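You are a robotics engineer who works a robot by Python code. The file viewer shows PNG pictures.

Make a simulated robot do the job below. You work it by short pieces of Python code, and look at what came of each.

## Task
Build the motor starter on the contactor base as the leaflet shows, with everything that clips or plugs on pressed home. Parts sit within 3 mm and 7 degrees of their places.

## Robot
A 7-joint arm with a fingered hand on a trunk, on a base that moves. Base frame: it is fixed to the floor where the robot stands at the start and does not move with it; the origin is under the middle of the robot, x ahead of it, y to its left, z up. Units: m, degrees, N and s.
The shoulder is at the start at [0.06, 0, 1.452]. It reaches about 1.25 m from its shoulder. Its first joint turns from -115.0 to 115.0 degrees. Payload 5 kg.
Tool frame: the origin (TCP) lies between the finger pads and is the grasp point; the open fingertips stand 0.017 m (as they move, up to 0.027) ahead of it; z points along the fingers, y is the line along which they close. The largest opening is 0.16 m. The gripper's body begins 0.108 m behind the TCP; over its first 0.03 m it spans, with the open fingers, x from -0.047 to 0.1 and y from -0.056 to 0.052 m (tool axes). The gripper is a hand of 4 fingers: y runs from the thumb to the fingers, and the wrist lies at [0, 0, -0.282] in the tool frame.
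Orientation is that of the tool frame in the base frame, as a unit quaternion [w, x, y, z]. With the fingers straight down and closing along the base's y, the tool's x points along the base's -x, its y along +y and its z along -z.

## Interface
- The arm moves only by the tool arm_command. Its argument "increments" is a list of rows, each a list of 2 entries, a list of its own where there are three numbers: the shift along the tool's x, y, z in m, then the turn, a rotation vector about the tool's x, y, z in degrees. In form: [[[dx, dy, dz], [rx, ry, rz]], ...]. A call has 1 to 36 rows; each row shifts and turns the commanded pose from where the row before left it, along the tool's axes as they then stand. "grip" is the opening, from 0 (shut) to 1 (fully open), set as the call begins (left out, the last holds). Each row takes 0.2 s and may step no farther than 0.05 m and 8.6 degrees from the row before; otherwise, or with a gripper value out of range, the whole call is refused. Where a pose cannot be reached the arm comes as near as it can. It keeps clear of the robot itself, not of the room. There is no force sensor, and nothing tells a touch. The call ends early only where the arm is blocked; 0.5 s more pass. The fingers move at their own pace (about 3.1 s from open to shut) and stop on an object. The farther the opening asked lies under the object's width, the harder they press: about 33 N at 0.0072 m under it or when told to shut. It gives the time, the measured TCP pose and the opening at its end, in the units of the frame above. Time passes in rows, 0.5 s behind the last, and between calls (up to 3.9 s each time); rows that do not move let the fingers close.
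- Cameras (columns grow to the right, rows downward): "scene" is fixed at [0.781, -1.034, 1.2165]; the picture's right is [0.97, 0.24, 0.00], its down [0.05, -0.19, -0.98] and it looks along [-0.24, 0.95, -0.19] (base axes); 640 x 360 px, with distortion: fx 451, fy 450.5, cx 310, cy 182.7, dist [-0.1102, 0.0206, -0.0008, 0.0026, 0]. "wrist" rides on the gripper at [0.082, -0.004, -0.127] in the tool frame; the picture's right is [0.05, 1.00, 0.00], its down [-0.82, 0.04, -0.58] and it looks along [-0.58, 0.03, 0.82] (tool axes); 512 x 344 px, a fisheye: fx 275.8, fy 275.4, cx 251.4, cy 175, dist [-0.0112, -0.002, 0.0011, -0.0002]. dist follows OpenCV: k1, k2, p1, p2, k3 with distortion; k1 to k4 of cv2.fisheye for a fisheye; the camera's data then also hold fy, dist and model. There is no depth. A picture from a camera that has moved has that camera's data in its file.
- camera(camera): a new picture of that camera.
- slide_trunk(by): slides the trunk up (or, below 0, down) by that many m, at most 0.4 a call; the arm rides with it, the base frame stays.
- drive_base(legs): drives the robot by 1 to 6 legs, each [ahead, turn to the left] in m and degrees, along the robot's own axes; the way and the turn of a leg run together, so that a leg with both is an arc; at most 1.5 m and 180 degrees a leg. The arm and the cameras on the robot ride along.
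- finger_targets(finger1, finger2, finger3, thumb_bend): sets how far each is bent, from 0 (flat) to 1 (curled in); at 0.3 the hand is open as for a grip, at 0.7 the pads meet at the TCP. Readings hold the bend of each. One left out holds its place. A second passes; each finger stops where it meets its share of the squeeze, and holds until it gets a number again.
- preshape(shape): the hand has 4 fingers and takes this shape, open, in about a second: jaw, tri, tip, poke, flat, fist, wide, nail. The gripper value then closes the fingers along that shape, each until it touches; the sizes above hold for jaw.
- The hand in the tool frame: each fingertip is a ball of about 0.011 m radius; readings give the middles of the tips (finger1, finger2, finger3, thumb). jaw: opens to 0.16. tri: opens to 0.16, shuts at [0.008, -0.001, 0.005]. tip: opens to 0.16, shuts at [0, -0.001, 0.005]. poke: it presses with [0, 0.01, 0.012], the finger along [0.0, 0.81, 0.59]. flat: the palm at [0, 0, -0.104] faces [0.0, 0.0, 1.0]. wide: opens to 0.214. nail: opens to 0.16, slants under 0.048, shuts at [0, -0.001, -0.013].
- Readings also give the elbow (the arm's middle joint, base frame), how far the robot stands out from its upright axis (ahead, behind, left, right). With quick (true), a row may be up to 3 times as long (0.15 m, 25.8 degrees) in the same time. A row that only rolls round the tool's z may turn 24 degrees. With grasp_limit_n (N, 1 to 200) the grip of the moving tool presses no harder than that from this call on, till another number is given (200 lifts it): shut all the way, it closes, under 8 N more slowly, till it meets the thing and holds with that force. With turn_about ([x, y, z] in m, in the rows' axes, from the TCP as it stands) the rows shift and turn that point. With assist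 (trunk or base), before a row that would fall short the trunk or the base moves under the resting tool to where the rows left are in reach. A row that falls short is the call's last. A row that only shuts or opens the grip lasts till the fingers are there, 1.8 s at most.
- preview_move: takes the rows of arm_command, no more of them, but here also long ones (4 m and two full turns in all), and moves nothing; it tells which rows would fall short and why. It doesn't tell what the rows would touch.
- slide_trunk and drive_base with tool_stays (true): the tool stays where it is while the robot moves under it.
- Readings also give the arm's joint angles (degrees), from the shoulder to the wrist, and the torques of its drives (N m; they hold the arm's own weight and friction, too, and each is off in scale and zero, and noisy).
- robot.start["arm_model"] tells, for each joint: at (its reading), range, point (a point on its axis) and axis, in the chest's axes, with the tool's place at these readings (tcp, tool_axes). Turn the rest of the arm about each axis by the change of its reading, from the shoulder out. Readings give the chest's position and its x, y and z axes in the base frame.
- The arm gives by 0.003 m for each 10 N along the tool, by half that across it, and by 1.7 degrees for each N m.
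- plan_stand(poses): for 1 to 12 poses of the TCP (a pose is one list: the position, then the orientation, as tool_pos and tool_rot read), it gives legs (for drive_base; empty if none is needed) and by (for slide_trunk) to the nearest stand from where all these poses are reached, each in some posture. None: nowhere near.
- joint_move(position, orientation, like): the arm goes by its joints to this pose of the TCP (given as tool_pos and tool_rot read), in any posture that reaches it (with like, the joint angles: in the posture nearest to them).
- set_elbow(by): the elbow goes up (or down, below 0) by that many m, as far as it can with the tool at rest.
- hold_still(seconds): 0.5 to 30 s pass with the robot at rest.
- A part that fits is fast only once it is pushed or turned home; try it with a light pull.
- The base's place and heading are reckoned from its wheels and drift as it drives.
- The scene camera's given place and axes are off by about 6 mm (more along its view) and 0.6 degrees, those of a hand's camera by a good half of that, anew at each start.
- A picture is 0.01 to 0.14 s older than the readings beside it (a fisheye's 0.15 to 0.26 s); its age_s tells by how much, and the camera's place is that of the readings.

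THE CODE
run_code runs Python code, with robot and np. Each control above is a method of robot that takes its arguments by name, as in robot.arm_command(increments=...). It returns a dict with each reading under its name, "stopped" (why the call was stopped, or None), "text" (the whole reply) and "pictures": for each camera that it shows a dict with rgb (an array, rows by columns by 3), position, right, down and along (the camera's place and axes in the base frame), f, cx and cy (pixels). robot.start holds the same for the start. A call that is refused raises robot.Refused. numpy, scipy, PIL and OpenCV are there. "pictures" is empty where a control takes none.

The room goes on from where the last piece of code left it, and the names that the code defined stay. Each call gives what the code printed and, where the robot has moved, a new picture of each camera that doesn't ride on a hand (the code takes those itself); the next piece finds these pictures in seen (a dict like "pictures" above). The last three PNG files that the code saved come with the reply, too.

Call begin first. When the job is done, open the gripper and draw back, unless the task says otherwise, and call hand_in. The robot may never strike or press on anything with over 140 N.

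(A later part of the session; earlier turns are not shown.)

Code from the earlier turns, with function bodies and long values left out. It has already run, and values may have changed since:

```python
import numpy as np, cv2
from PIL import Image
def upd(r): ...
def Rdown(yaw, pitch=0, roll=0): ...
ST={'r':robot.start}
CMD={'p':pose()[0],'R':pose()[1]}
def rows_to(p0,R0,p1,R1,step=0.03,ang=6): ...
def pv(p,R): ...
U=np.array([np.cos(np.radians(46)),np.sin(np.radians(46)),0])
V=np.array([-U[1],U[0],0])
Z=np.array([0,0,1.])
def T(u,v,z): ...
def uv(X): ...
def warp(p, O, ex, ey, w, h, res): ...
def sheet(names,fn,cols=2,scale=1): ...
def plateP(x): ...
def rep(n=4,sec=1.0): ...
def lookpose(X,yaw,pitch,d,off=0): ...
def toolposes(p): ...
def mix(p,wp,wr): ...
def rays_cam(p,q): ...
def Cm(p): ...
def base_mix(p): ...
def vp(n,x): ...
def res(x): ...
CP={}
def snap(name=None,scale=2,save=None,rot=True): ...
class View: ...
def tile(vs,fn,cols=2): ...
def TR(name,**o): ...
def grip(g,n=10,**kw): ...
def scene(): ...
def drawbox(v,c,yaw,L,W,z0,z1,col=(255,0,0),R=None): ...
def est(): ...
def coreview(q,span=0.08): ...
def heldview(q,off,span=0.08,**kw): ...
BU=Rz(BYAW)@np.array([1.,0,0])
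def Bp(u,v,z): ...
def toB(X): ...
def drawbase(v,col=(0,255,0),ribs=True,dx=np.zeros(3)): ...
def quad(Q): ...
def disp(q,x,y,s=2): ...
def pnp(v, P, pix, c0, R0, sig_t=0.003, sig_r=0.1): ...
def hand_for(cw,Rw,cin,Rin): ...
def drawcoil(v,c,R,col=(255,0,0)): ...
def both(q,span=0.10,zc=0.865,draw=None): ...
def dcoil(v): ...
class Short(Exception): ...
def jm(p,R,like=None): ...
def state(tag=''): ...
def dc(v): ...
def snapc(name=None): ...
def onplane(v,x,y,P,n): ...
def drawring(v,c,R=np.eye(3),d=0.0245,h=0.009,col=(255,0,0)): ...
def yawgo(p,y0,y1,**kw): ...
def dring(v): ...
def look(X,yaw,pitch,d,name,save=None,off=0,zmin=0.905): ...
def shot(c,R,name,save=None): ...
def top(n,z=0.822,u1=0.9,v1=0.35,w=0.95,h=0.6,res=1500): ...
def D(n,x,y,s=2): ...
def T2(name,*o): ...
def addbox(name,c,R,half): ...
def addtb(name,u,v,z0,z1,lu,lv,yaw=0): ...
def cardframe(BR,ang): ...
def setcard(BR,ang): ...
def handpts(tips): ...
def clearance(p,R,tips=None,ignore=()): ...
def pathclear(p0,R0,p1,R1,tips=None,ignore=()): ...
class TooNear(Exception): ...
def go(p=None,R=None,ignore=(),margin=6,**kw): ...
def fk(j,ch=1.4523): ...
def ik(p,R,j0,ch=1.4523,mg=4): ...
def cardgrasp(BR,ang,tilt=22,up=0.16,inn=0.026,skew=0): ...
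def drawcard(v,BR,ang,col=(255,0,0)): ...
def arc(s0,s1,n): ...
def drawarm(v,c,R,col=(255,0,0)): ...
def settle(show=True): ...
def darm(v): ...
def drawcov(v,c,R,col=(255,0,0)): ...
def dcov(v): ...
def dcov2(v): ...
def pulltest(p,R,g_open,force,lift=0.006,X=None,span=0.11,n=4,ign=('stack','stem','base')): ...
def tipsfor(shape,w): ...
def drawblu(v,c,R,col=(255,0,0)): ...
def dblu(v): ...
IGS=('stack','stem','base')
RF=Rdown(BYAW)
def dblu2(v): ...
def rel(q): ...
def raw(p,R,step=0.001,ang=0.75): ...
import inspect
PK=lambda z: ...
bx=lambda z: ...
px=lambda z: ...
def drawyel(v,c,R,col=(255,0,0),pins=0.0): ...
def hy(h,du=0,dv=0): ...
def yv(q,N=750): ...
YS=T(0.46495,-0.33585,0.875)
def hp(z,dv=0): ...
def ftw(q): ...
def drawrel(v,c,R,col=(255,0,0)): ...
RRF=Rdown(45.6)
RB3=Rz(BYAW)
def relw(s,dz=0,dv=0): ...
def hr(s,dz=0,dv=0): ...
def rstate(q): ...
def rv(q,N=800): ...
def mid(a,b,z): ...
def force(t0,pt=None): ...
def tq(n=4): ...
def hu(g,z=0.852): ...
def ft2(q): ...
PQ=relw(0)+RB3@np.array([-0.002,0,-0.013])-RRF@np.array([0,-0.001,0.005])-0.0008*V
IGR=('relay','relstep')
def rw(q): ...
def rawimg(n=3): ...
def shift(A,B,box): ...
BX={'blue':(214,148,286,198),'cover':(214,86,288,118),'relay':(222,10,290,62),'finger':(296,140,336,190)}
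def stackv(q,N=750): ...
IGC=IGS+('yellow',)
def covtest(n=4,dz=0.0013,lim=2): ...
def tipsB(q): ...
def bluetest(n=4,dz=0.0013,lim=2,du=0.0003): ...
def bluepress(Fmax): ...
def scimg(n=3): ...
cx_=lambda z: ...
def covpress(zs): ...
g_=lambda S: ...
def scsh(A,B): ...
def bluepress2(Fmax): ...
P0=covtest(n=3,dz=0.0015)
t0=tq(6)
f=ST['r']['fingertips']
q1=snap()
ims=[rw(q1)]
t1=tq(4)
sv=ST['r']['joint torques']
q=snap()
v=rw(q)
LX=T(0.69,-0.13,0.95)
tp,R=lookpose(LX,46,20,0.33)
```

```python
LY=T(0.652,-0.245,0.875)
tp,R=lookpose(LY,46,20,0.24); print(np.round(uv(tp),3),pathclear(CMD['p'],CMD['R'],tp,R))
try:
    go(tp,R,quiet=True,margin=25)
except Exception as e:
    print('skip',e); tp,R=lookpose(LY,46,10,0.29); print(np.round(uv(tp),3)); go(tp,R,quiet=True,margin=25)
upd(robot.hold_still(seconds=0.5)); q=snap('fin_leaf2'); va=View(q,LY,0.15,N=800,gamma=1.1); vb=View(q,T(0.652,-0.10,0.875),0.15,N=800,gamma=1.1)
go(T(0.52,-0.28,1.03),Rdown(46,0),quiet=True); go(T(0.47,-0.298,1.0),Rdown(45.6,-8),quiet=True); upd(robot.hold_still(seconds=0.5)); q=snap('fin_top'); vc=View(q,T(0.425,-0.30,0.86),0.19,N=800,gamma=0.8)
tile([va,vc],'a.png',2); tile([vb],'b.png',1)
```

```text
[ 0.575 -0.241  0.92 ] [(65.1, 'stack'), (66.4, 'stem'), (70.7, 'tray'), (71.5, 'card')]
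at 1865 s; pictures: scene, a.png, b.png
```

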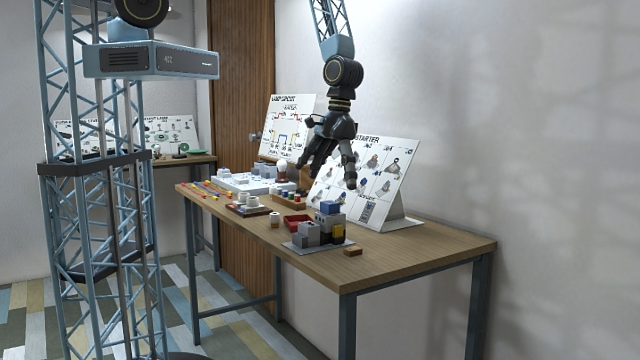

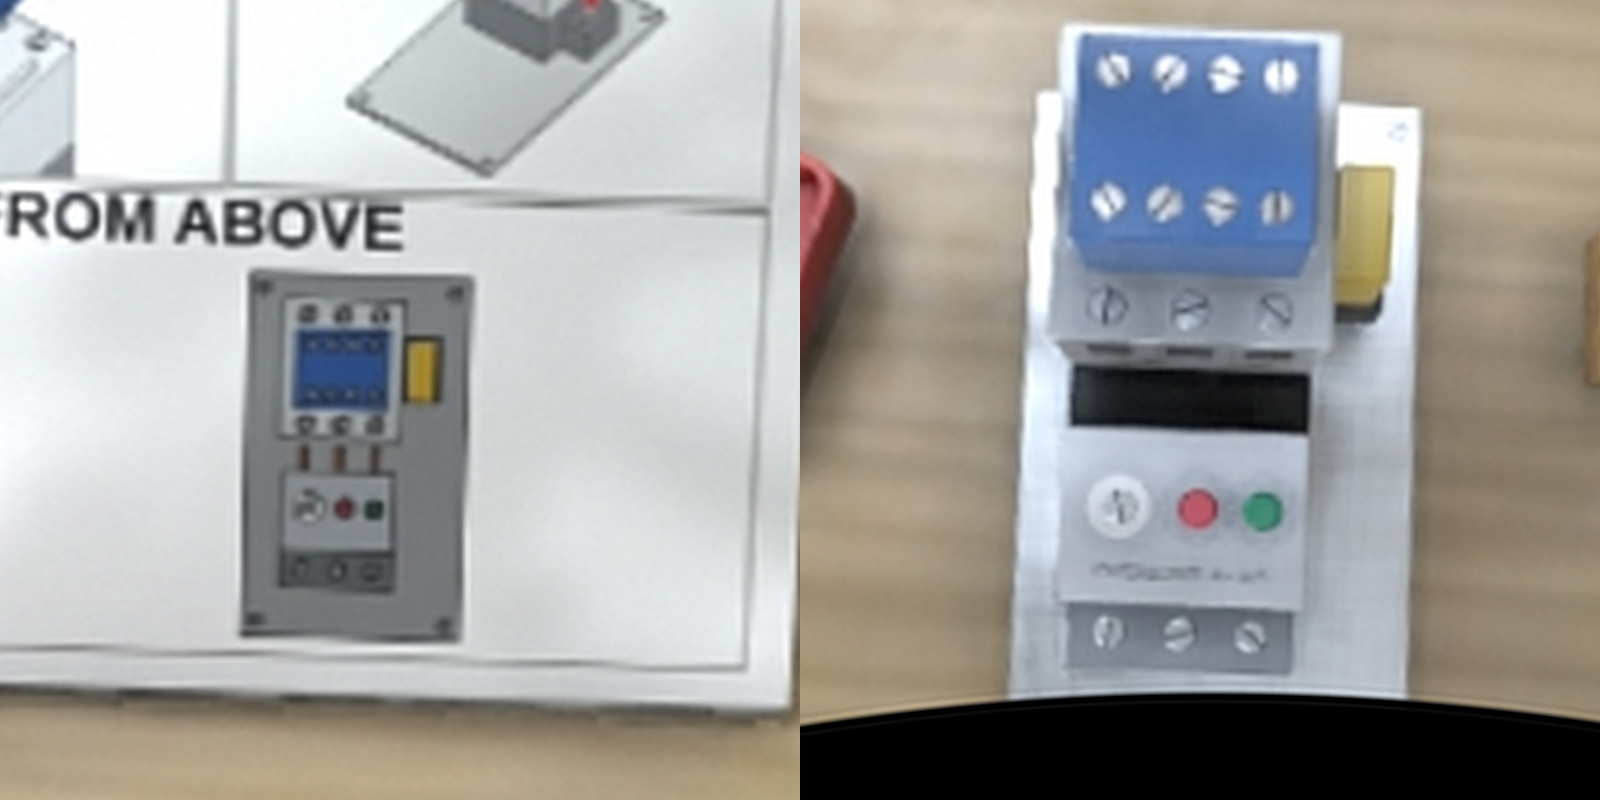

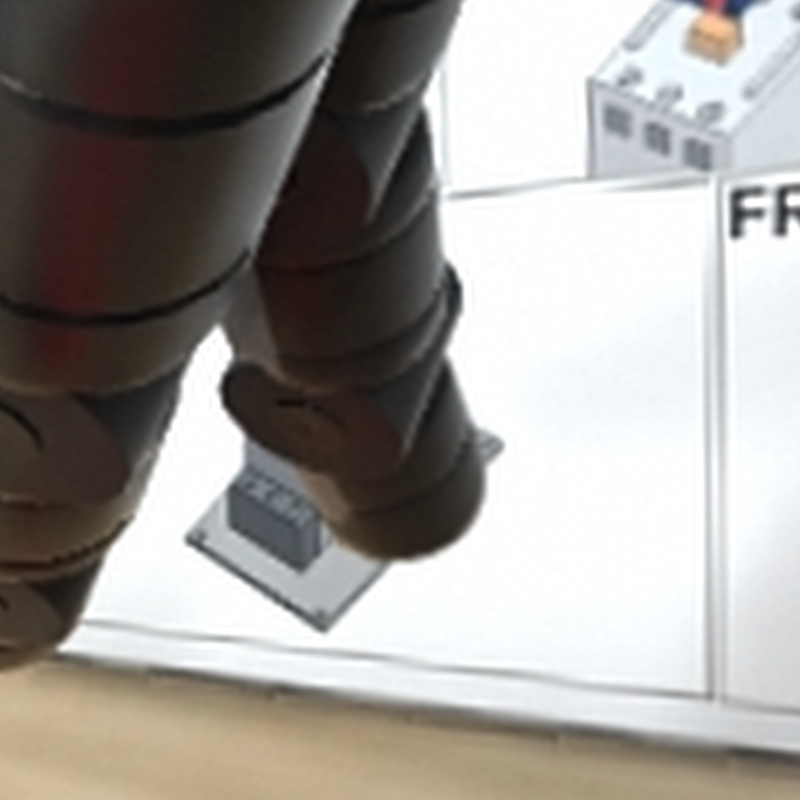

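```python
for k in ('ov2','ov3'):
    c=CP[k]; print(k,np.round(uv(c['position']),3),np.round(uv(c['along']),2),np.round(uv(c['down']),2))
go(T(0.47,-0.25,1.10),Rdown(46,0),quiet=True)
go(T(0.50,-0.17,1.12),Rdown(46,-12),quiet=True); upd(robot.hold_still(seconds=0.5)); snap('f1')
go(T(0.55,0.17,1.14),Rdown(46,-8),quiet=True,margin=30); upd(robot.hold_still(seconds=0.5)); snap('f2')
sheet(['f1','f2','ov2','ov3'],'a.png',2,scale=1)
```

```text
ov2 [0.447 0.102 1.171] [ 0.26  0.03 -0.96] [0.96 0.04 0.27]
ov3 [ 0.447 -0.15   1.172] [ 0.27  0.03 -0.96] [0.96 0.04 0.27]
at 1871 s; pictures: scene, a.png
```

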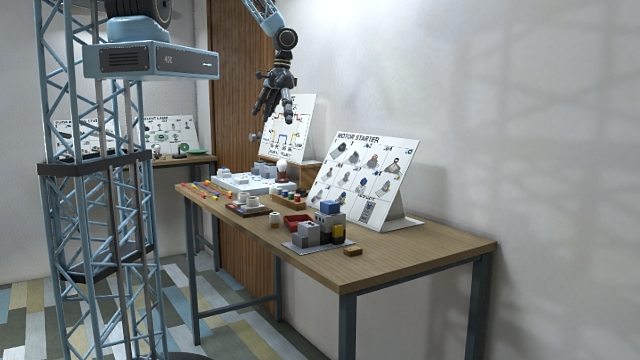

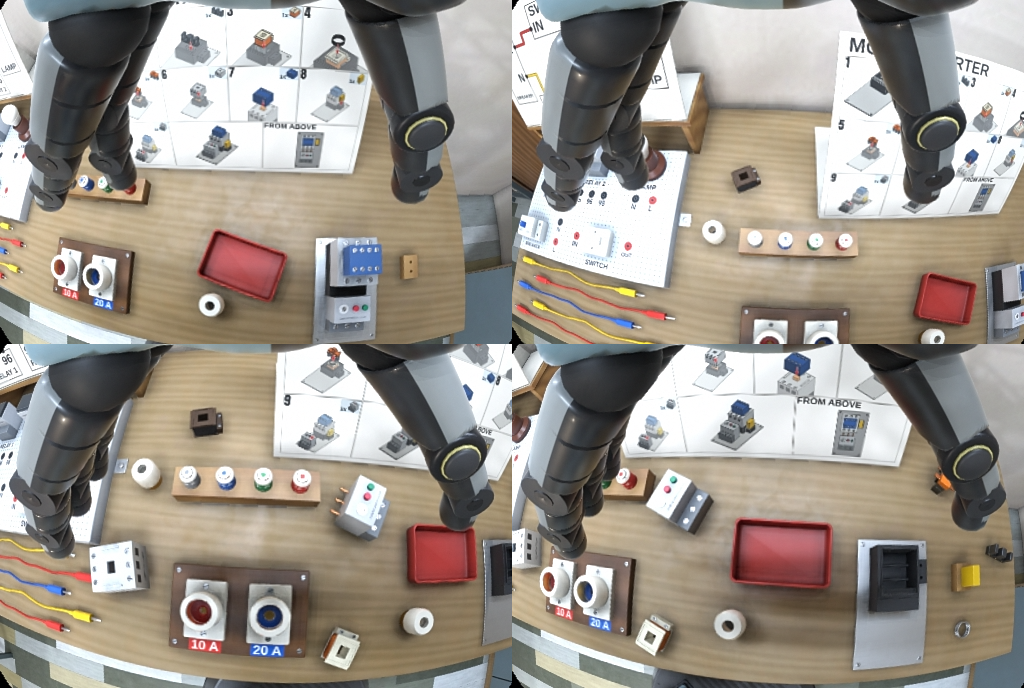

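```python
from PIL import ImageDraw
def tp_(n,u,v,z,w=0.22,h=0.22,res=2500):
    im=Image.fromarray(warp(CP[n],T(u+h/2,v+w/2,z),-V,-U,w,h,res)); d=ImageDraw.Draw(im)
    for k in range(0,int(w*1000)+1,10):
        x=k*res/1000; d.line([(x,0),(x,6 if k%50 else 14)],fill=(0,0,255)); d.line([(0,x),(6 if k%50 else 14,x)],fill=(0,0,255))
    c=im.size[0]/2; d.line([(c-8,c),(c+8,c)],fill=(0,255,0)); d.line([(c,c-8),(c,c+8)],fill=(0,255,0)); return im
tile([tp_('ov3',0.49,-0.157,0.84),tp_('ov2',0.673,0.198,0.848),tp_('ov3',0.4546,-0.42,0.836),tp_('f1',0.49,-0.157,0.84),tp_('f2',0.673,0.198,0.848),tp_('f1',0.4546,-0.42,0.836)],'a.png',3)
tile([top('ov2').resize((1140,720)),top('f2').resize((1140,720))],'b.png',1)
```

```text
at 1871 s; pictures: a.png, b.png
```

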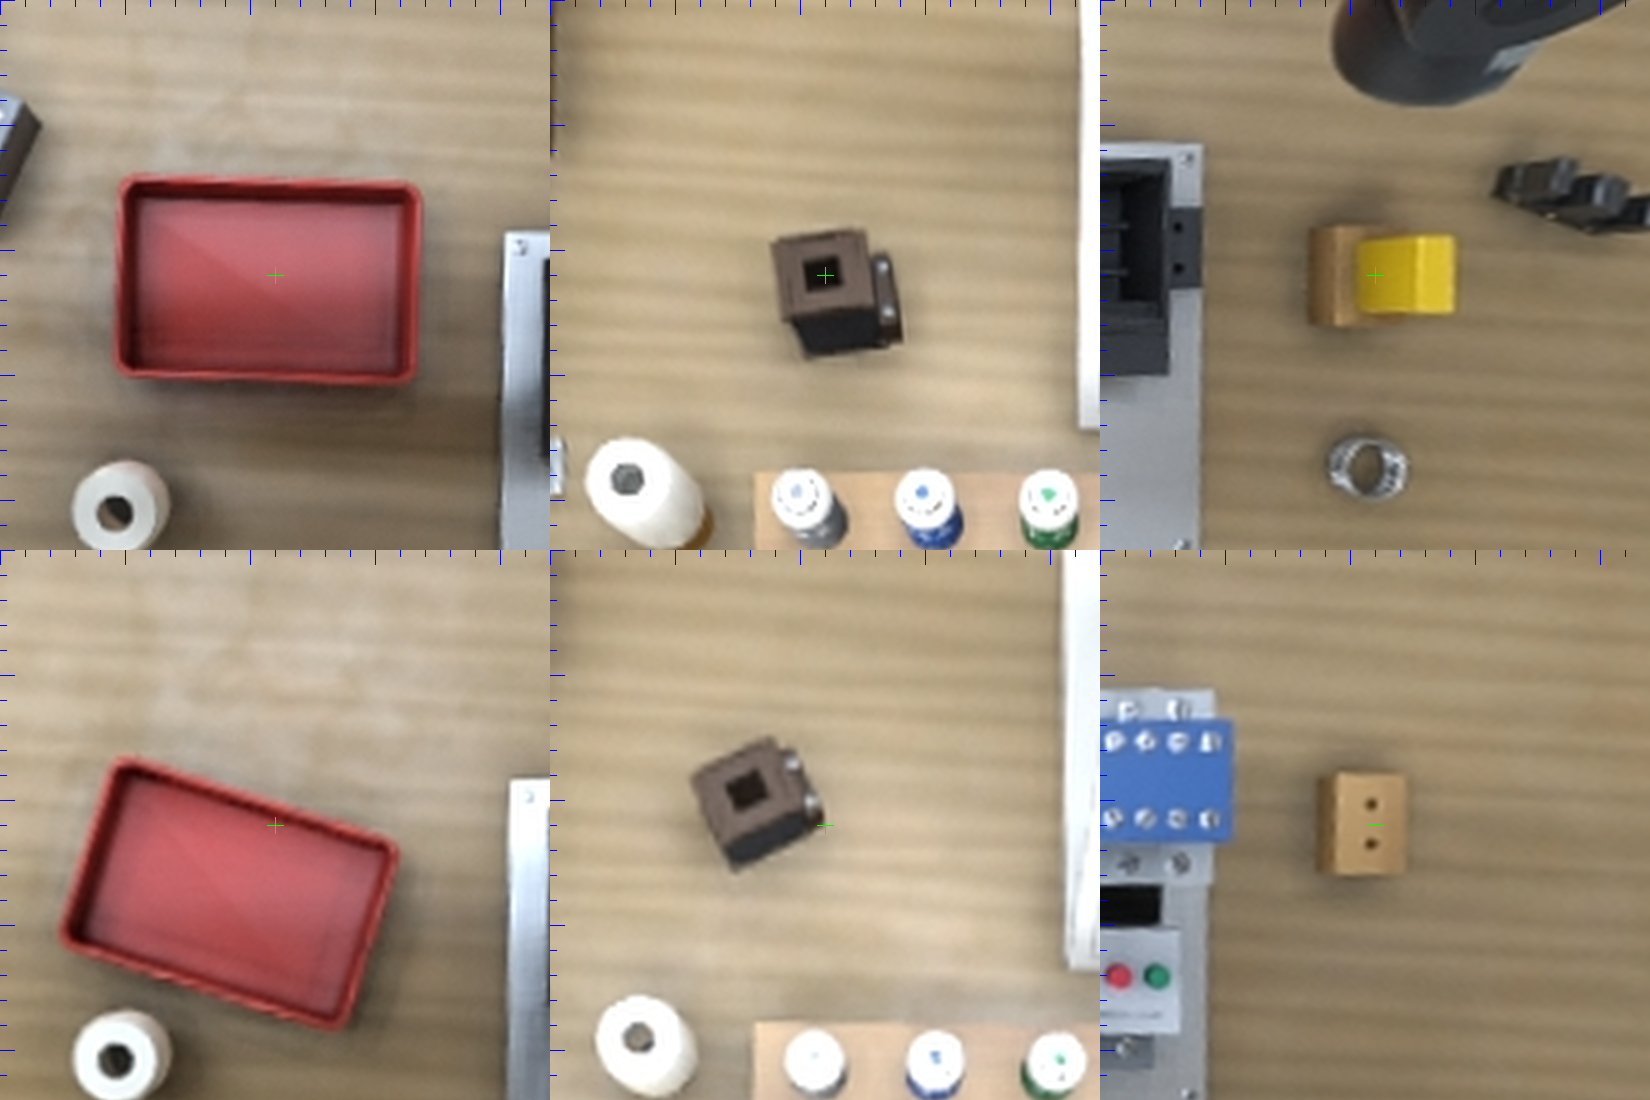

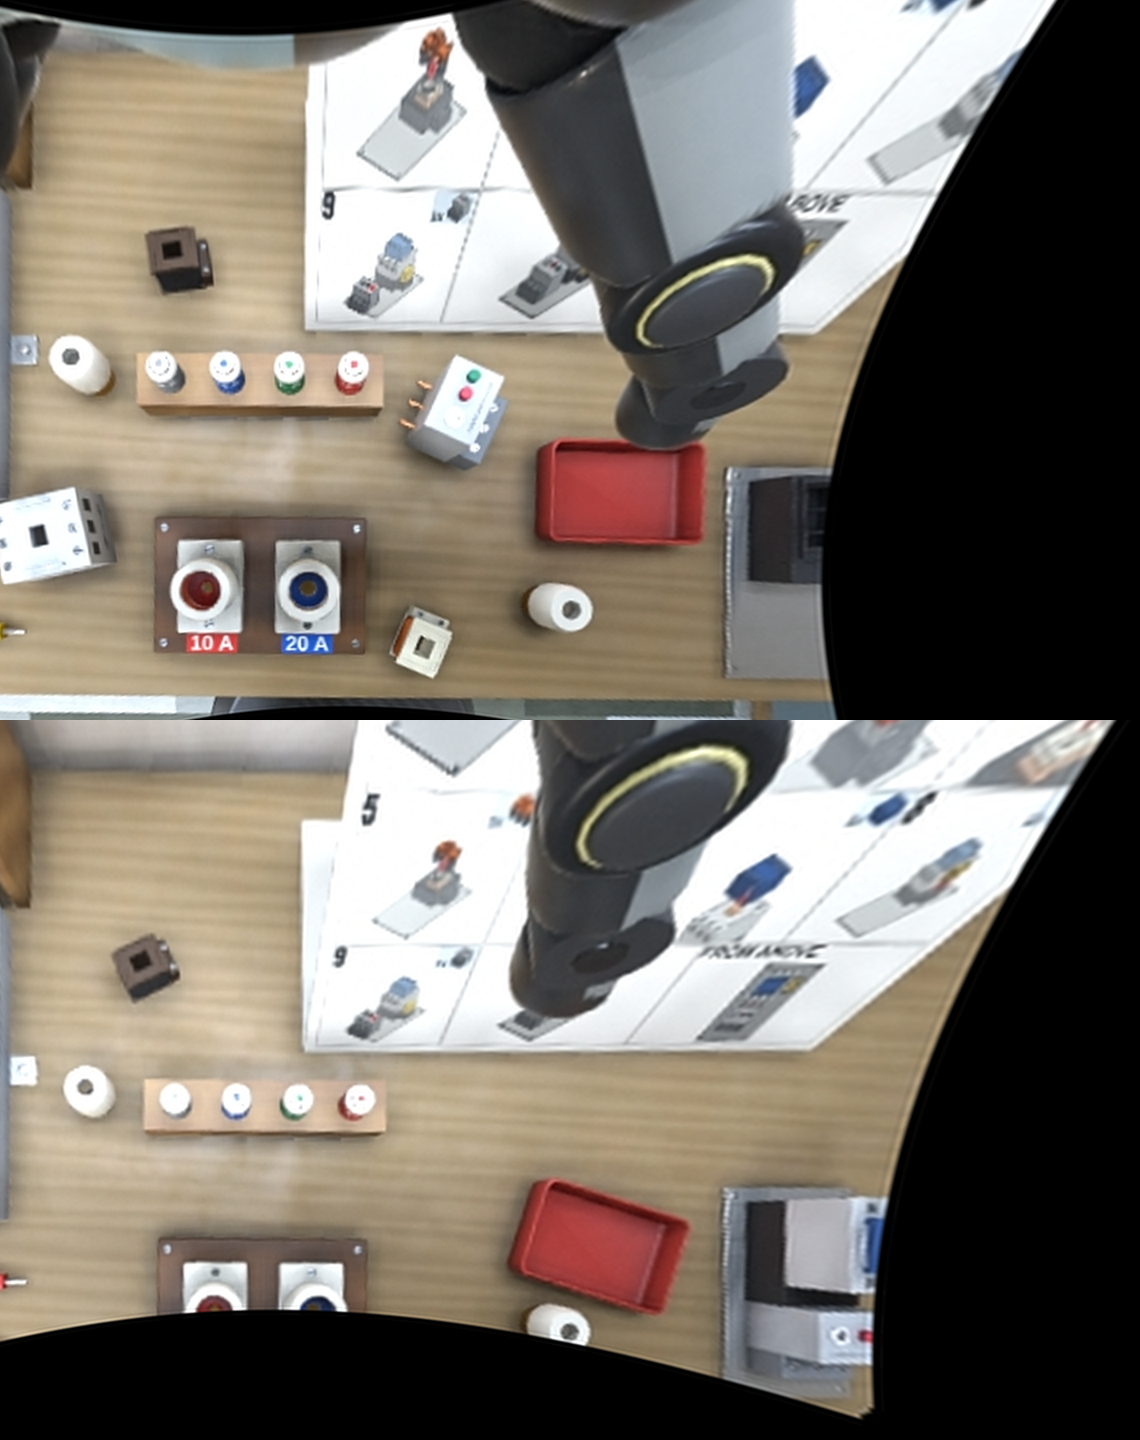

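```python
go(T(0.47,-0.10,1.12),Rdown(46,0),quiet=True); go(Bp(0.001,0.0002,1.02),RF,quiet=True); grip(0.47,10,grasp_limit_n=1); upd(robot.hold_still(seconds=4)); state(); print(ST['r']['joint angles'])
go(Bp(0.001,0.0002,0.96),RF,step=0.015,quiet=True,ignore=IGS); q=settle(); print([np.round(toB(q['t']+q['R']@np.array(ST['r']['fingertips'][i]))*1000,1).tolist() for i in (1,3)])
SA=scimg(); P0=covtest(n=3,dz=0.0016,lim=1); SB_=scimg(); print(scsh(SA,SB_))
Image.fromarray(np.hstack([SA[195:250,305:355],SB_[195:250,305:355]]).astype(np.uint8)).resize((1200,660),Image.BICUBIC).save('c.png')
```

```text
cmd z 1020.0 w 0.0754 [-0.0003, 0.0479, 0.0056] [0.0001, -0.0501, 0.0044] [4.33, -37.97, -3.49, -2.87, -0.25, -0.05, -0.12]
[-29.9, 50.1, -16.6, 125.4, -113.7, -13.7, -1.8]
est-cmd mm [-0.2 -0.7 -1.6] rot [-0.12 -0.   -0.2 ]
[[1.3, 47.4, 952.7], [0.5, -50.6, 954.1]]
est-cmd mm [-0.7 -1.2 -0.9] rot [-0.14 -0.03 -0.24]
shut cmd z 898.5 w 0.0565 [0.0, 0.0402, 0.0067] [-0.0002, -0.0398, 0.0037] [1.61, -43.27, 1.53, -2.14, -0.32, -0.05, -0.2]
gap 0.057 [-0.09 -0.1  -0.4  -0.39 -0.05  0.03 -0.03]
1.6 [ 0.    0.05 -0.77  1.21 -0.05 -0.05 -0.15] 0.8973
3.2 [ 0.74 -0.98 -1.05 -0.5  -0.16  0.23 -0.03] 0.8981
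4.8 [ 0.41 -0.11 -0.9  -0.15  0.07  0.13 -0.08] 0.9008
Traceback (most recent call last):
  File "code192", line 4, in <module>
    SA=scimg(); P0=covtest(n=3,dz=0.0016,lim=1); SB_=scimg(); print(scsh(SA,SB_))
                                                                    ~~~~^^^^^^^^
  File "code183", line 4, in scsh
    return {k:shift(g_(A),g_(B),b).tolist() for k,b in {'blue top-left':(317,199,328,210),'cover front':(313,212,326,226)}.items()}
              ~~~~~^^^^^^^^^^^^^^^
  File "code165", line 4, in shift
    c,W=cv2.findTransformECC(A[y0:y1,x0:x1].copy(),B,W,cv2.MOTION_TRANSLATION,(3,100,1e-6),None,3); return np.round([W[0,2]-x0,W[1,2]-y0],2)
        ~~~~~~~~~~~~~~~~~~~~^^^^^^^^^^^^^^^^^^^^^^^^^^^^^^^^^^^^^^^^^^^^^^^^^^^^^^^^^^^^^^^^^^^^^^
cv2.error: OpenCV(4.12.0) /io/opencv/modules/video/src/ecc.cpp:589: error: (-7:Iterations do not converge) The algorithm stopped before its convergence. The correlation is going to be minimized. Images may be uncorrelated or non-overlapped in function 'findTransformECC'
at 1907 s; pictures: scene, a.png
```

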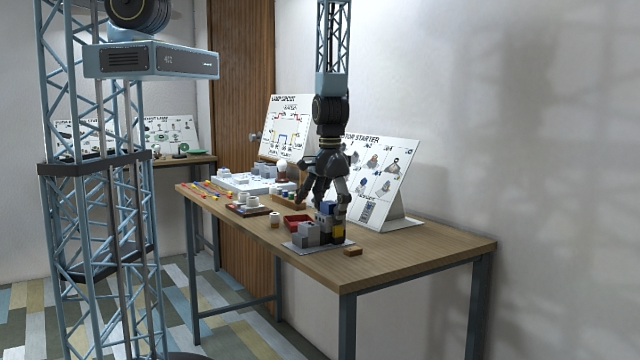

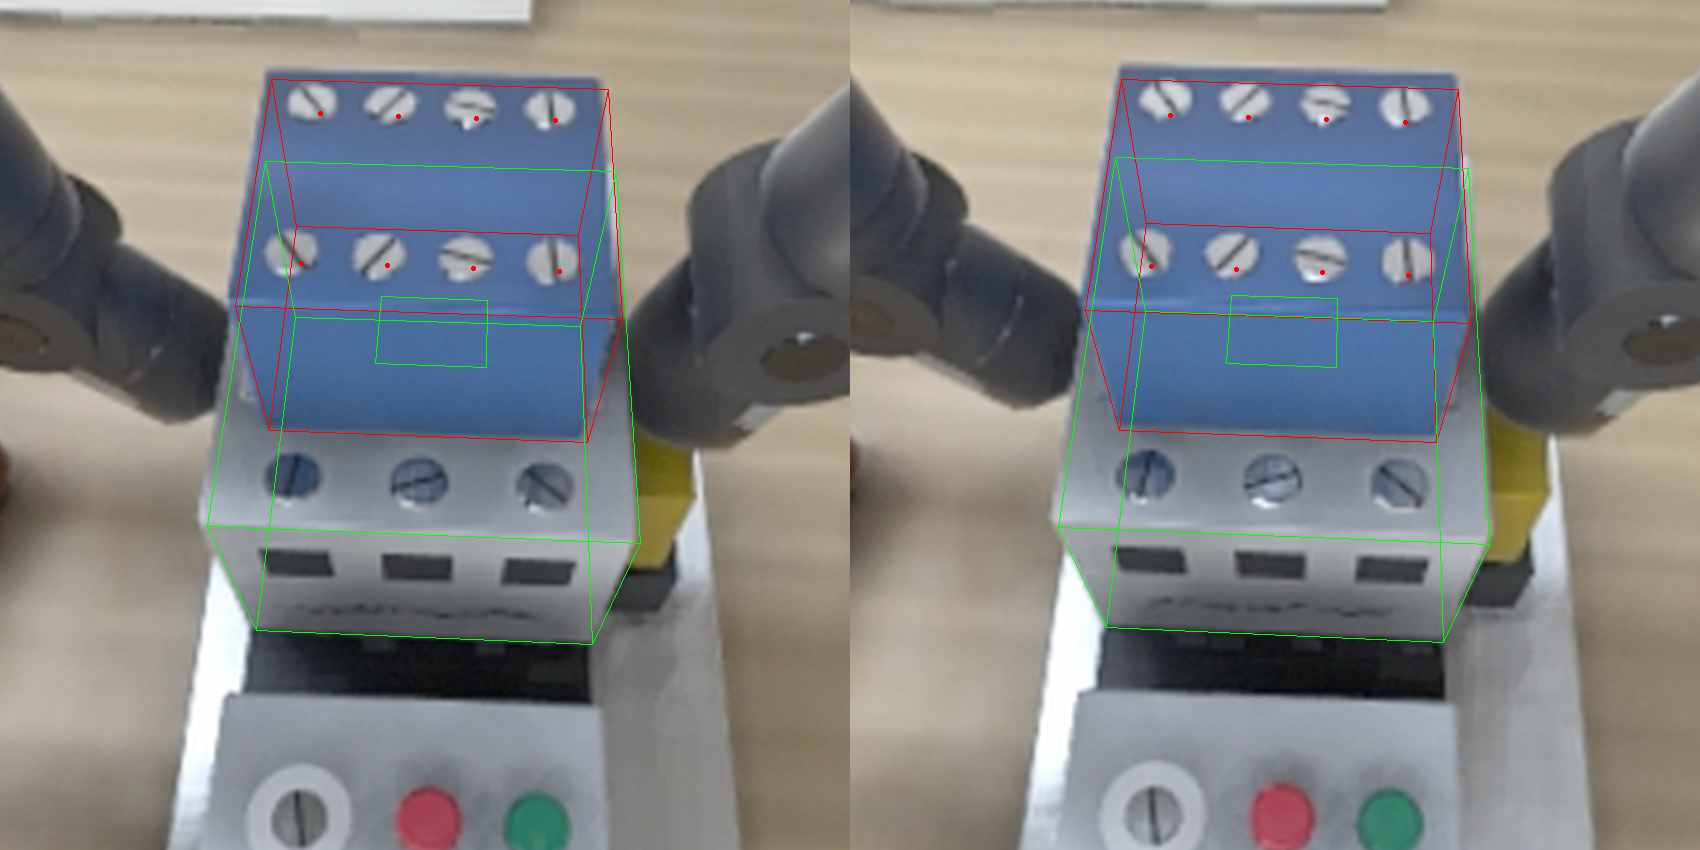

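```python
grip(0.47,12,grasp_limit_n=2); upd(robot.hold_still(seconds=1)); go(P0+0.05*Z,RF,step=0.008,quiet=True,ignore=IGC)
SA=scimg(); P0=covtest(n=3,dz=0.0017,lim=2); SB_=scimg(); print(shift(g_(SA),g_(SB_),(313,212,326,226)))
Image.fromarray(np.hstack([SA[195:250,305:355],SB_[195:250,305:355]]).astype(np.uint8)).resize((1200,660),Image.BICUBIC).save('c.png')
```

```text
est-cmd mm [-0.7 -0.8 -1.3] rot [-0.16  0.03 -0.22]
shut cmd z 898.5 w 0.0539 [-0.0001, 0.0379, 0.0077] [-0.0004, -0.0405, 0.0033] [3.65, -41.87, 2.37, -0.78, -0.4, -0.05, -0.03]
gap 0.0554 [ 1.03  0.43  0.93 -0.08  0.04  0.22  0.17]
1.7 [ 0.23 -2.1   1.   -0.59 -0.07  0.27  0.07] 0.8978
3.4 [-0.01 -0.68  0.6  -0.73  0.14  0.15  0.08] 0.8982
5.1 [ 0.63  0.16 -0.03 -0.22  0.02  0.22  0.01] 0.9009
[0.02 0.24]
at 1935 s; pictures: scene, a.png, c.png
```

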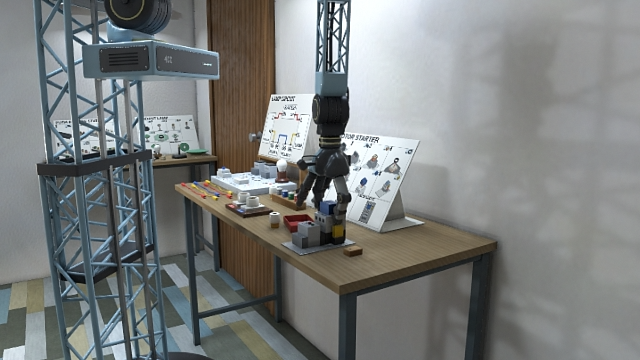

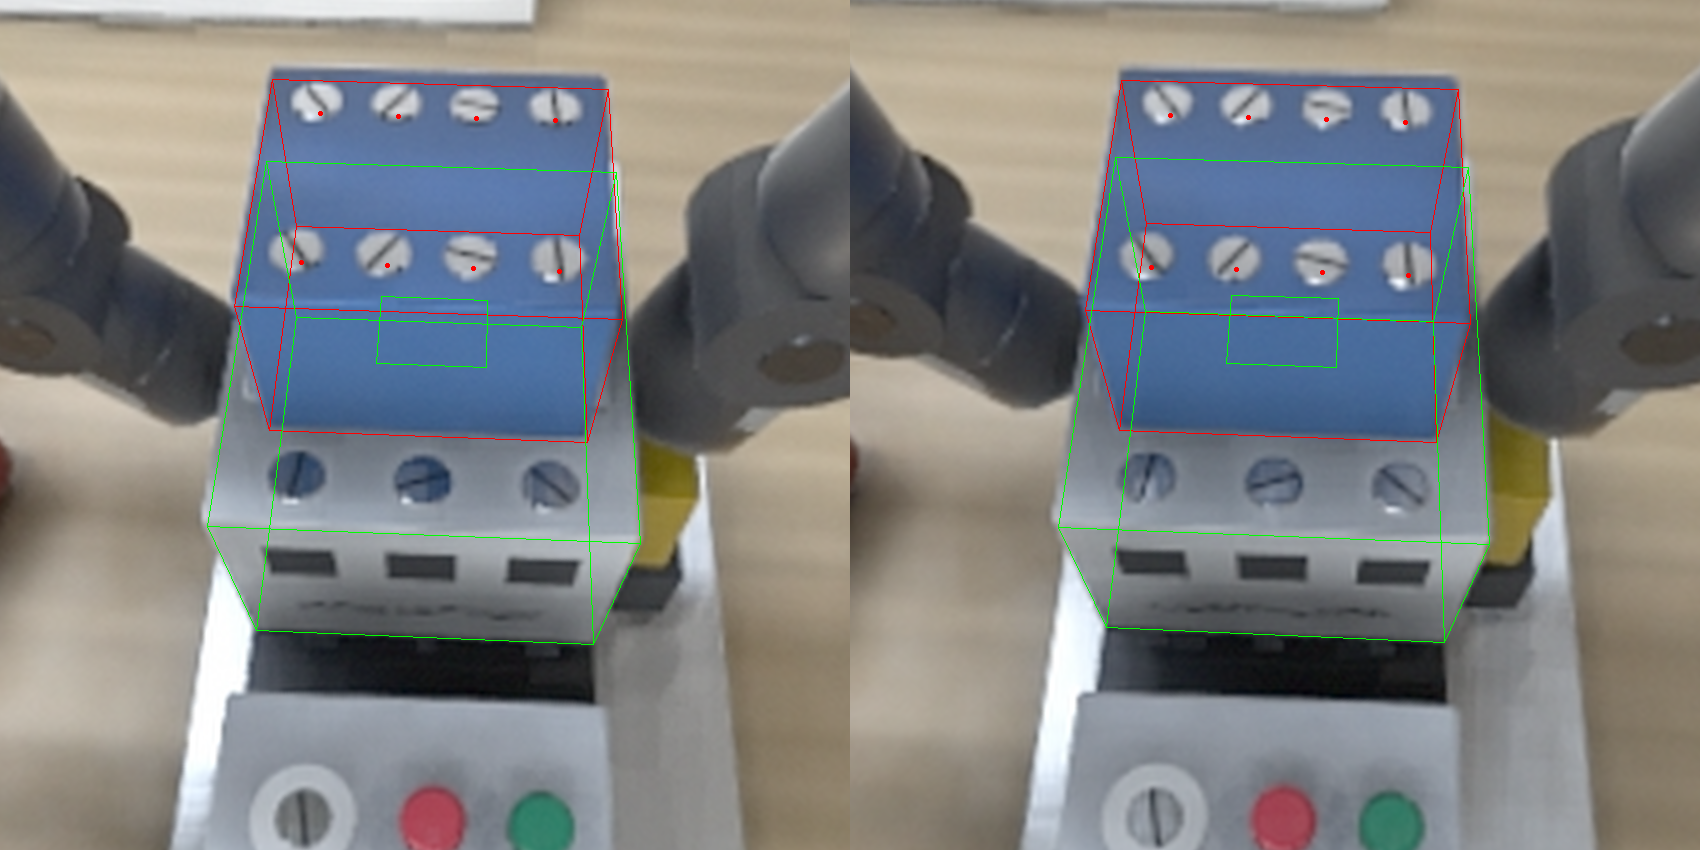

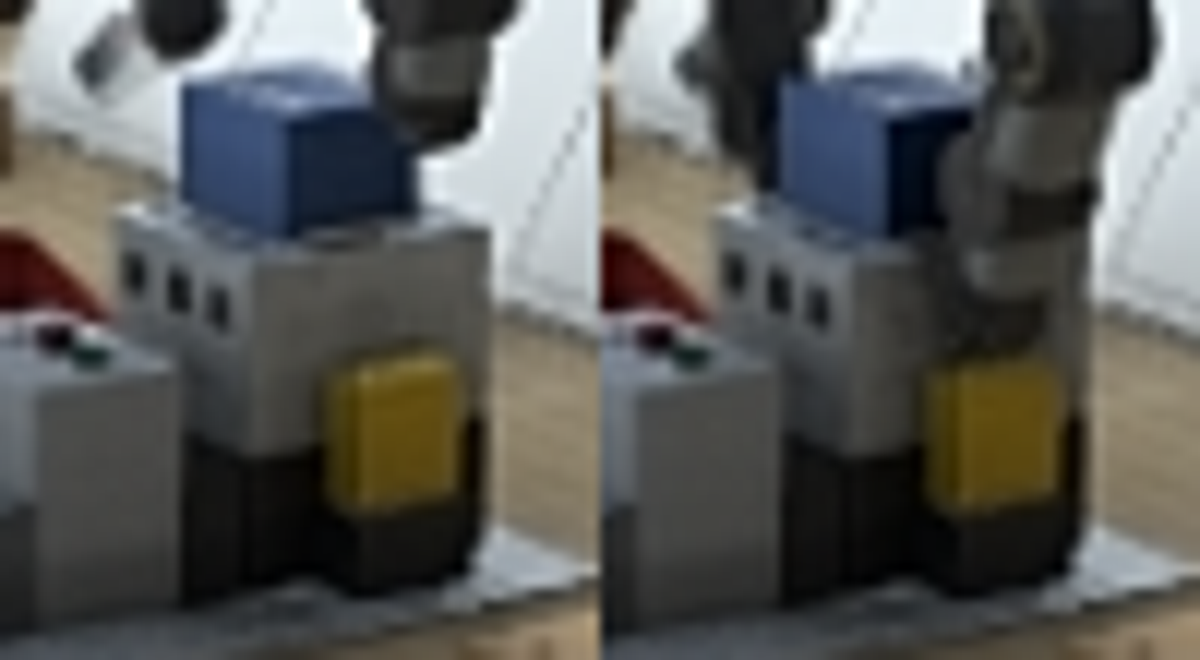

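```python
grip(0.47,12,grasp_limit_n=2); upd(robot.hold_still(seconds=1)); go(P0+0.055*Z,RF,step=0.008,quiet=True,ignore=IGC); grip(0.34,8); upd(robot.hold_still(seconds=2))
P1=Bp(0.0012,0.0009,0.9275)
SA=scimg(); go(P1,RF,step=0.005,quiet=True,ignore=IGC); q=settle(); t0=tq(6); print([np.round(toB(q['t']+q['R']@np.array(ST['r']['fingertips'][i]))*1000,1).tolist() for i in (1,3)])
grip(0,10,grasp_limit_n=1.3)
for i in range(5):
    upd(robot.hold_still(seconds=2)); f=ST['r']['fingertips']; print('gap',round(f[1][1]-f[3][1]-0.023,4),ST['r']['gripper_width'])
print(np.round(tq(4)-t0,2)); q1=snap(); I0=rawimg()
for i in range(3):
    p=CMD['p']+0.0015*Z; upd(robot.arm_command(increments=rows_to(CMD['p'],CMD['R'],p,RF,0.0007,0.5))); CMD['p']=p
    t1=tq(4); I=rawimg(2); print(round((p[2]-P1[2])*1000,1),np.round(t1-t0,2),ST['r']['tool_pos'][2],'blue px shift',shift(I0,I,BX['blue']))
q2=snap(); SB_=scimg(); ims=[]
for q_ in (q1,q2):
    v=View(q_,Bp(-0.012,0,0.90),0.12,N=850,gamma=0.7); drawblu(v,Bp(0.0005,-0.0005,0.931),RB3); drawcov(v,Bp(0.0003,-0.0005,0.901),RB3,(0,255,0)); ims.append(v)
tile(ims,'a.png',2)
Image.fromarray(np.hstack([SA[195:250,305:355],SB_[195:250,305:355]]).astype(np.uint8)).resize((1200,660),Image.BICUBIC).save('c.png')
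```

```text
est-cmd mm [-0.5 -0.9 -1. ] rot [-0.1  -0.   -0.22]
[[0.1, 37.4, 921.1], [0.8, -40.1, 922.7]]
gap 0.0416 0.0413
gap 0.0416 0.0413
gap 0.0416 0.0413
gap 0.0416 0.0413
gap 0.0416 0.0413
[ 0.18  0.04  0.53 -0.14 -0.1  -0.   -0.06]
1.5 [-0.65 -0.26  0.27  0.25  0.   -0.01  0.04] 0.9264 blue px shift [-0.25 -1.52]
3.0 [-0.84 -0.14 -0.57  1.22  0.03 -0.06  0.1 ] 0.9275 blue px shift [-0.58 -2.66]
4.5 [-0.34 -0.69 -0.74 -0.22 -0.05 -0.05 -0.1 ] 0.9289 blue px shift [-0.15 -4.64]
at 1975 s; pictures: scene, a.png, c.png
```

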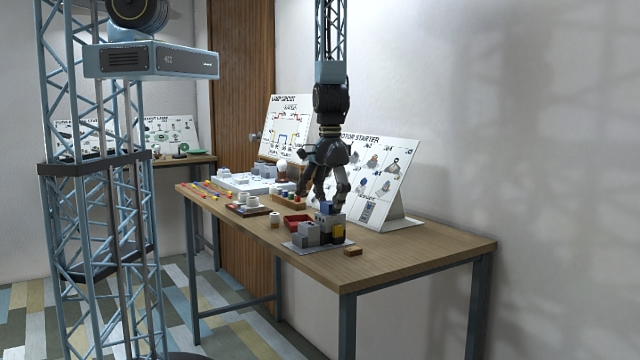

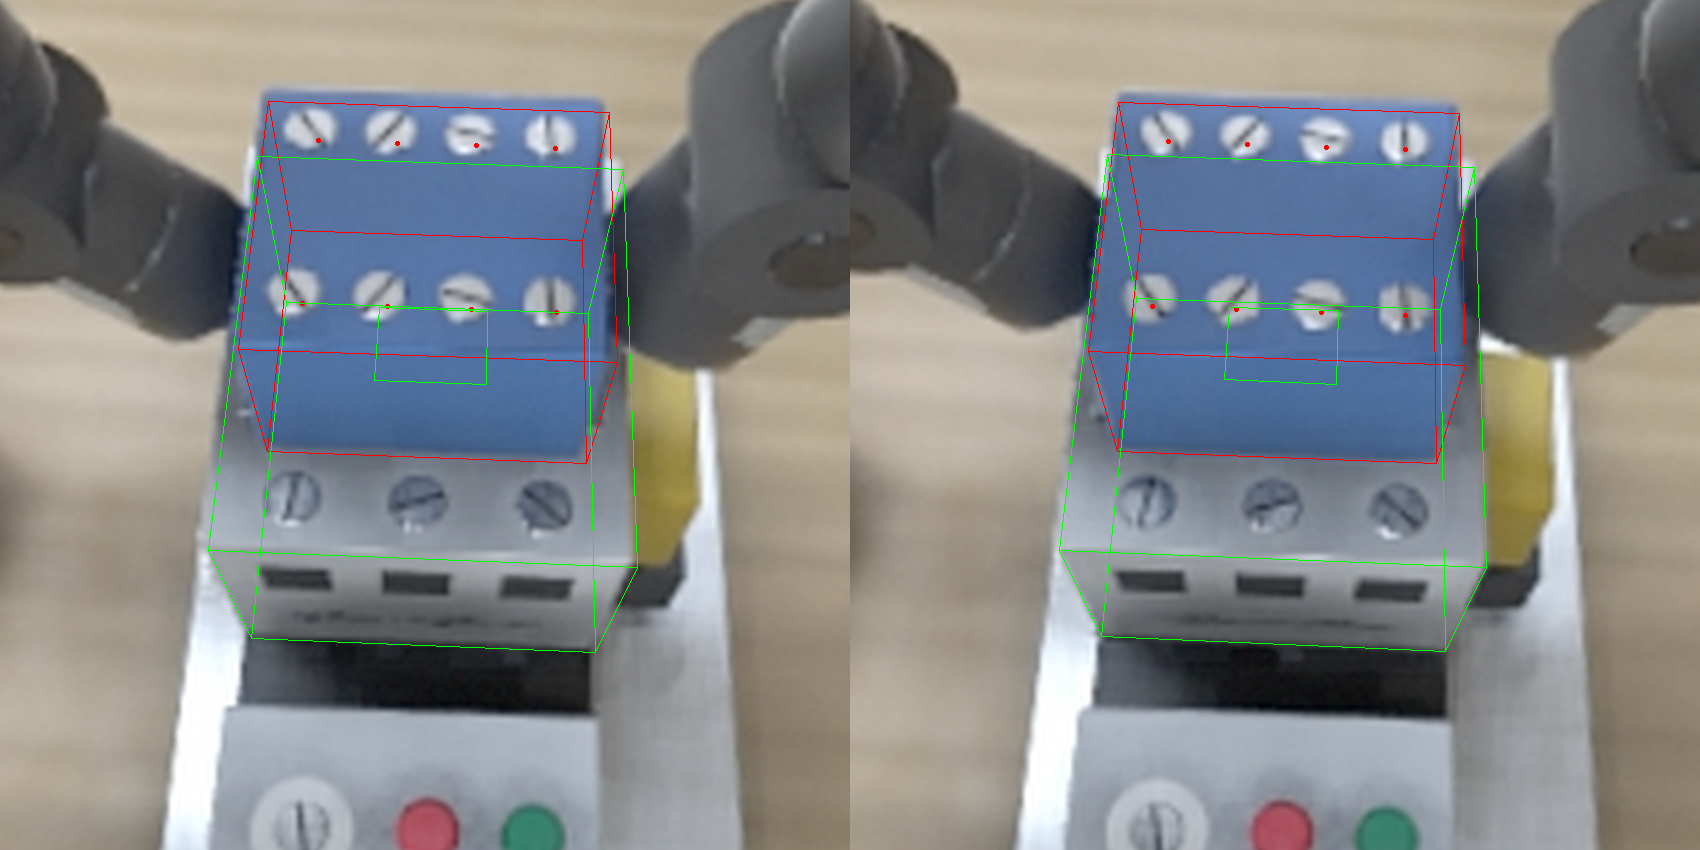

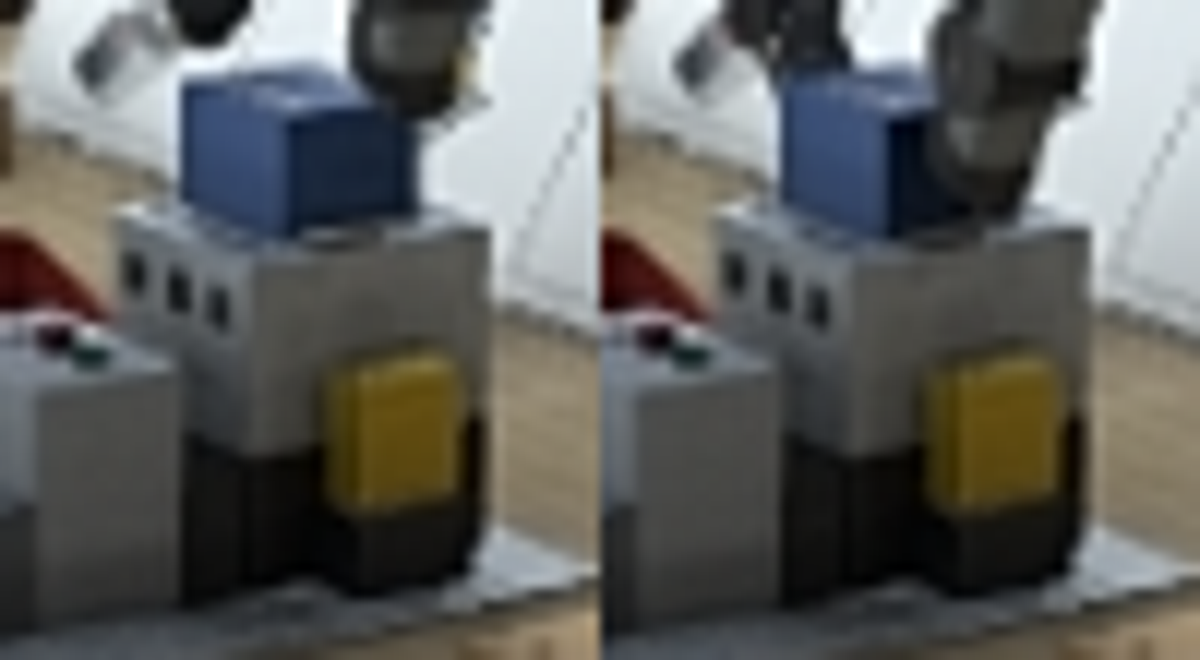

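```python
grip(0.5,12,grasp_limit_n=2); upd(robot.hold_still(seconds=1)); state('open')
go(Bp(0.001,0.0005,1.0),RF,step=0.008,quiet=True,ignore=IGC); grip(1.0,10,grasp_limit_n=200); q=settle()
v=View(q,Bp(-0.035,0,0.885),0.2,N=900,gamma=0.8); drawblu(v,Bp(0.0005,-0.0005,0.931),RB3); drawcov(v,Bp(0.0003,-0.0005,0.901),RB3,(0,255,0)); drawyel(v,YS,RB3,(255,0,255)); drawrel(v,relw(0),RB3,(0,0,255))
v0=View(q,Bp(-0.035,0,0.885),0.2,N=900,gamma=0.8); tile([v0,v],'a.png',2)
go(T(0.44,-0.32,1.14),RF,quiet=True); upd(robot.hold_still(seconds=3)); state('end')
S=scimg(); print('cover shift px',shift(g_(SA),g_(S),(313,212,326,226)))
Image.fromarray(S[190:262,275:371].astype(np.uint8)).resize((1152,864),Image.BICUBIC).save('b.png')
```

```text
open cmd z 932.0 w 0.0798 [0.0004, 0.0497, 0.0075] [0.0002, -0.052, 0.0041] [2.88, -41.41, 1.45, -0.41, -0.12, -0.07, -0.06]
est-cmd mm [ 0.  -0.6 -1.6] rot [-0.13  0.01 -0.21]
end cmd z 1140.0 w 0.1599 [0.0002, 0.0912, 0.0073] [-0.0002, -0.093, 0.0044] [2.36, -32.05, -6.38, -4.32, -0.12, -0.16, 0.01]
cover shift px [-0.18 -0.36]
at 1990 s; pictures: scene, a.png, b.png
```

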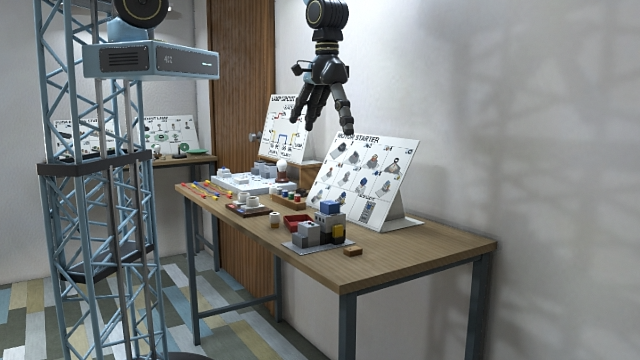

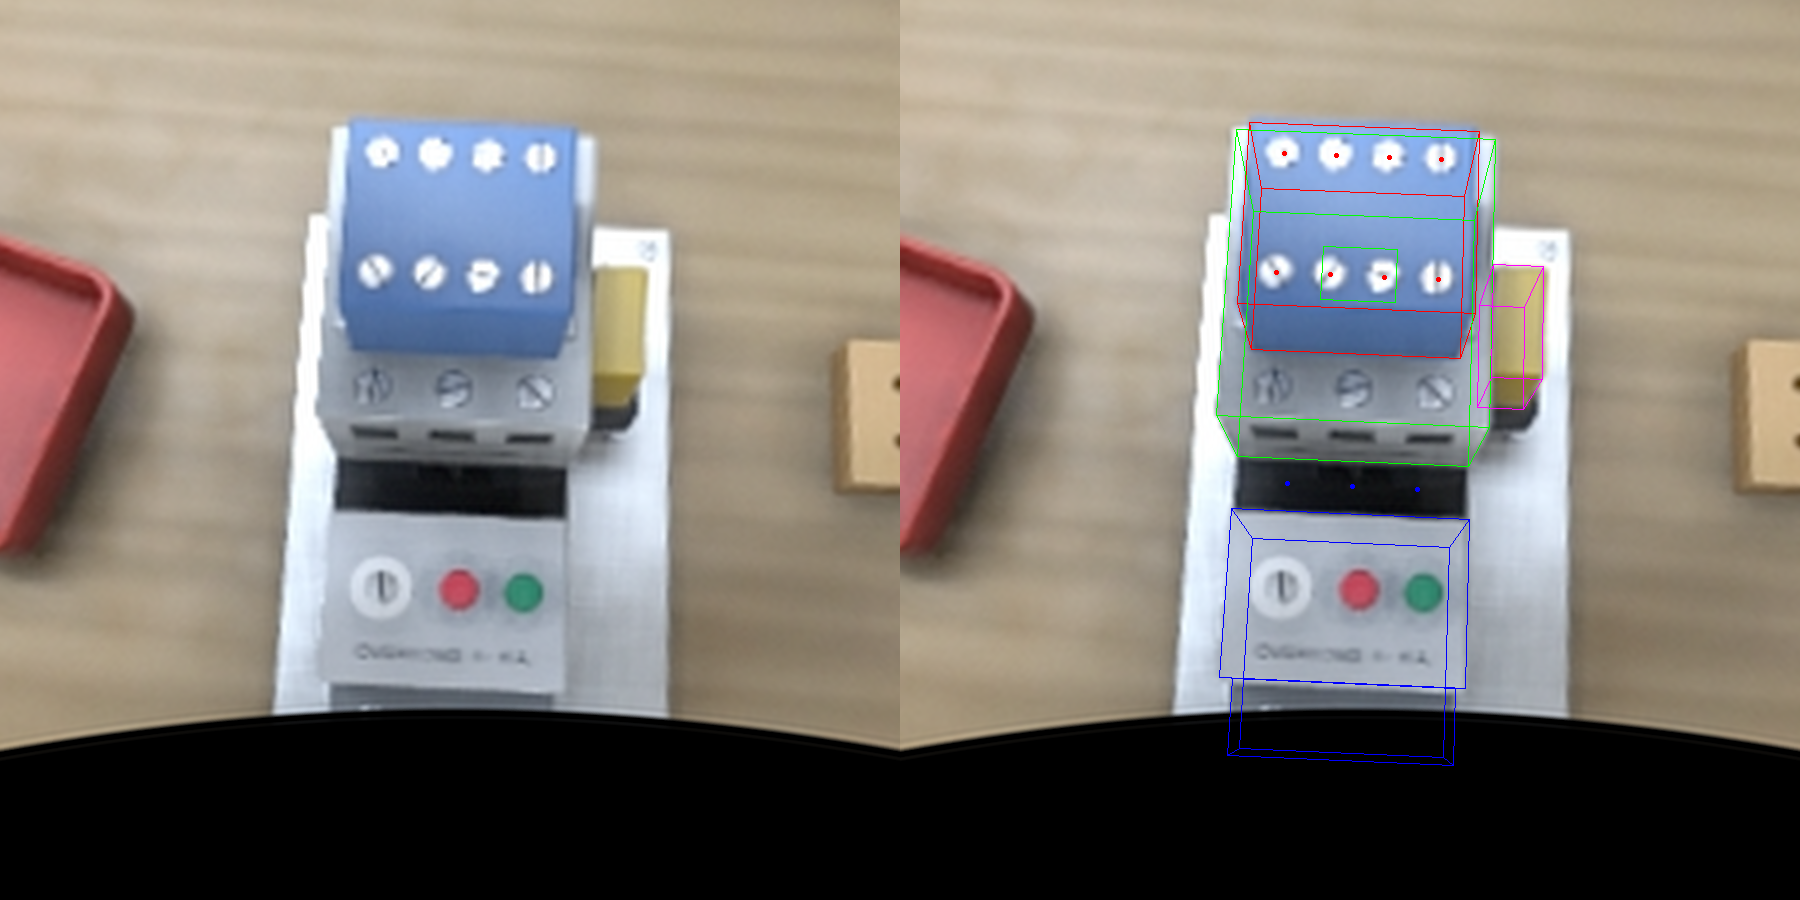

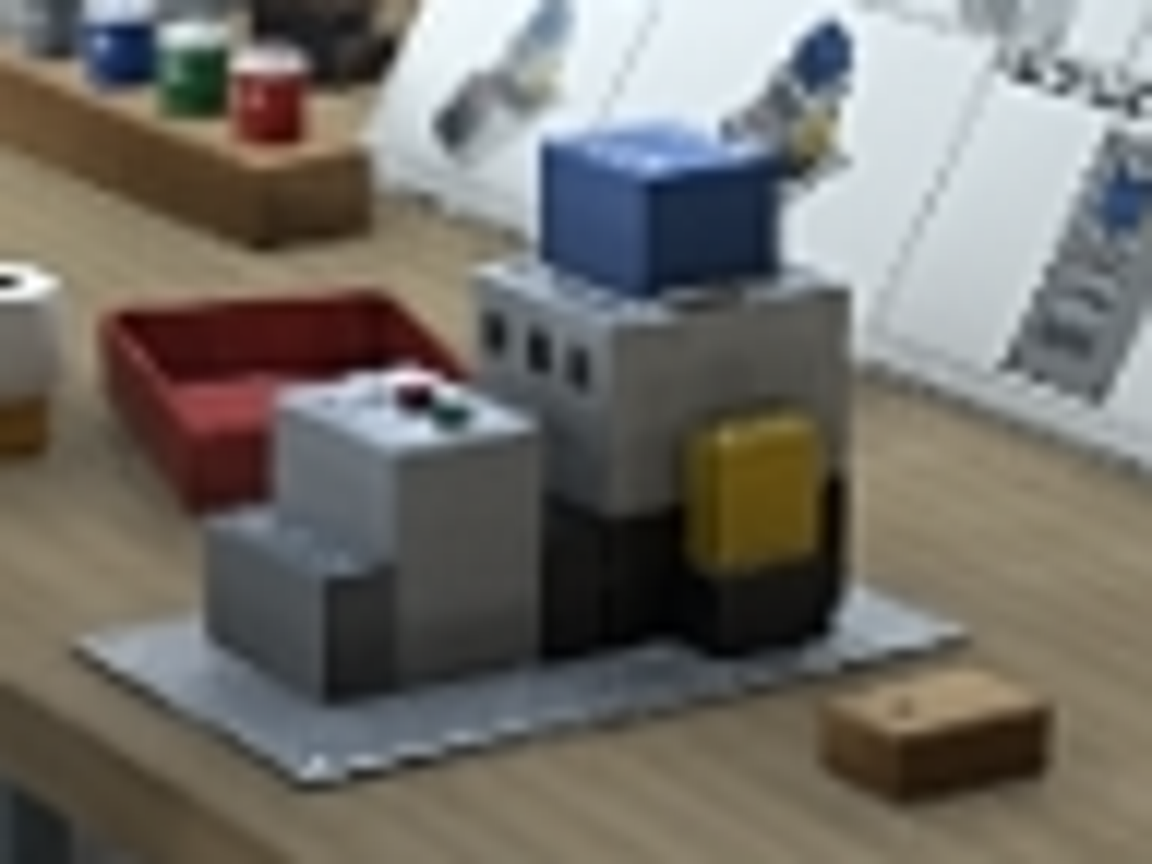

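Request:
hand_in()

```text
Handed in.
```

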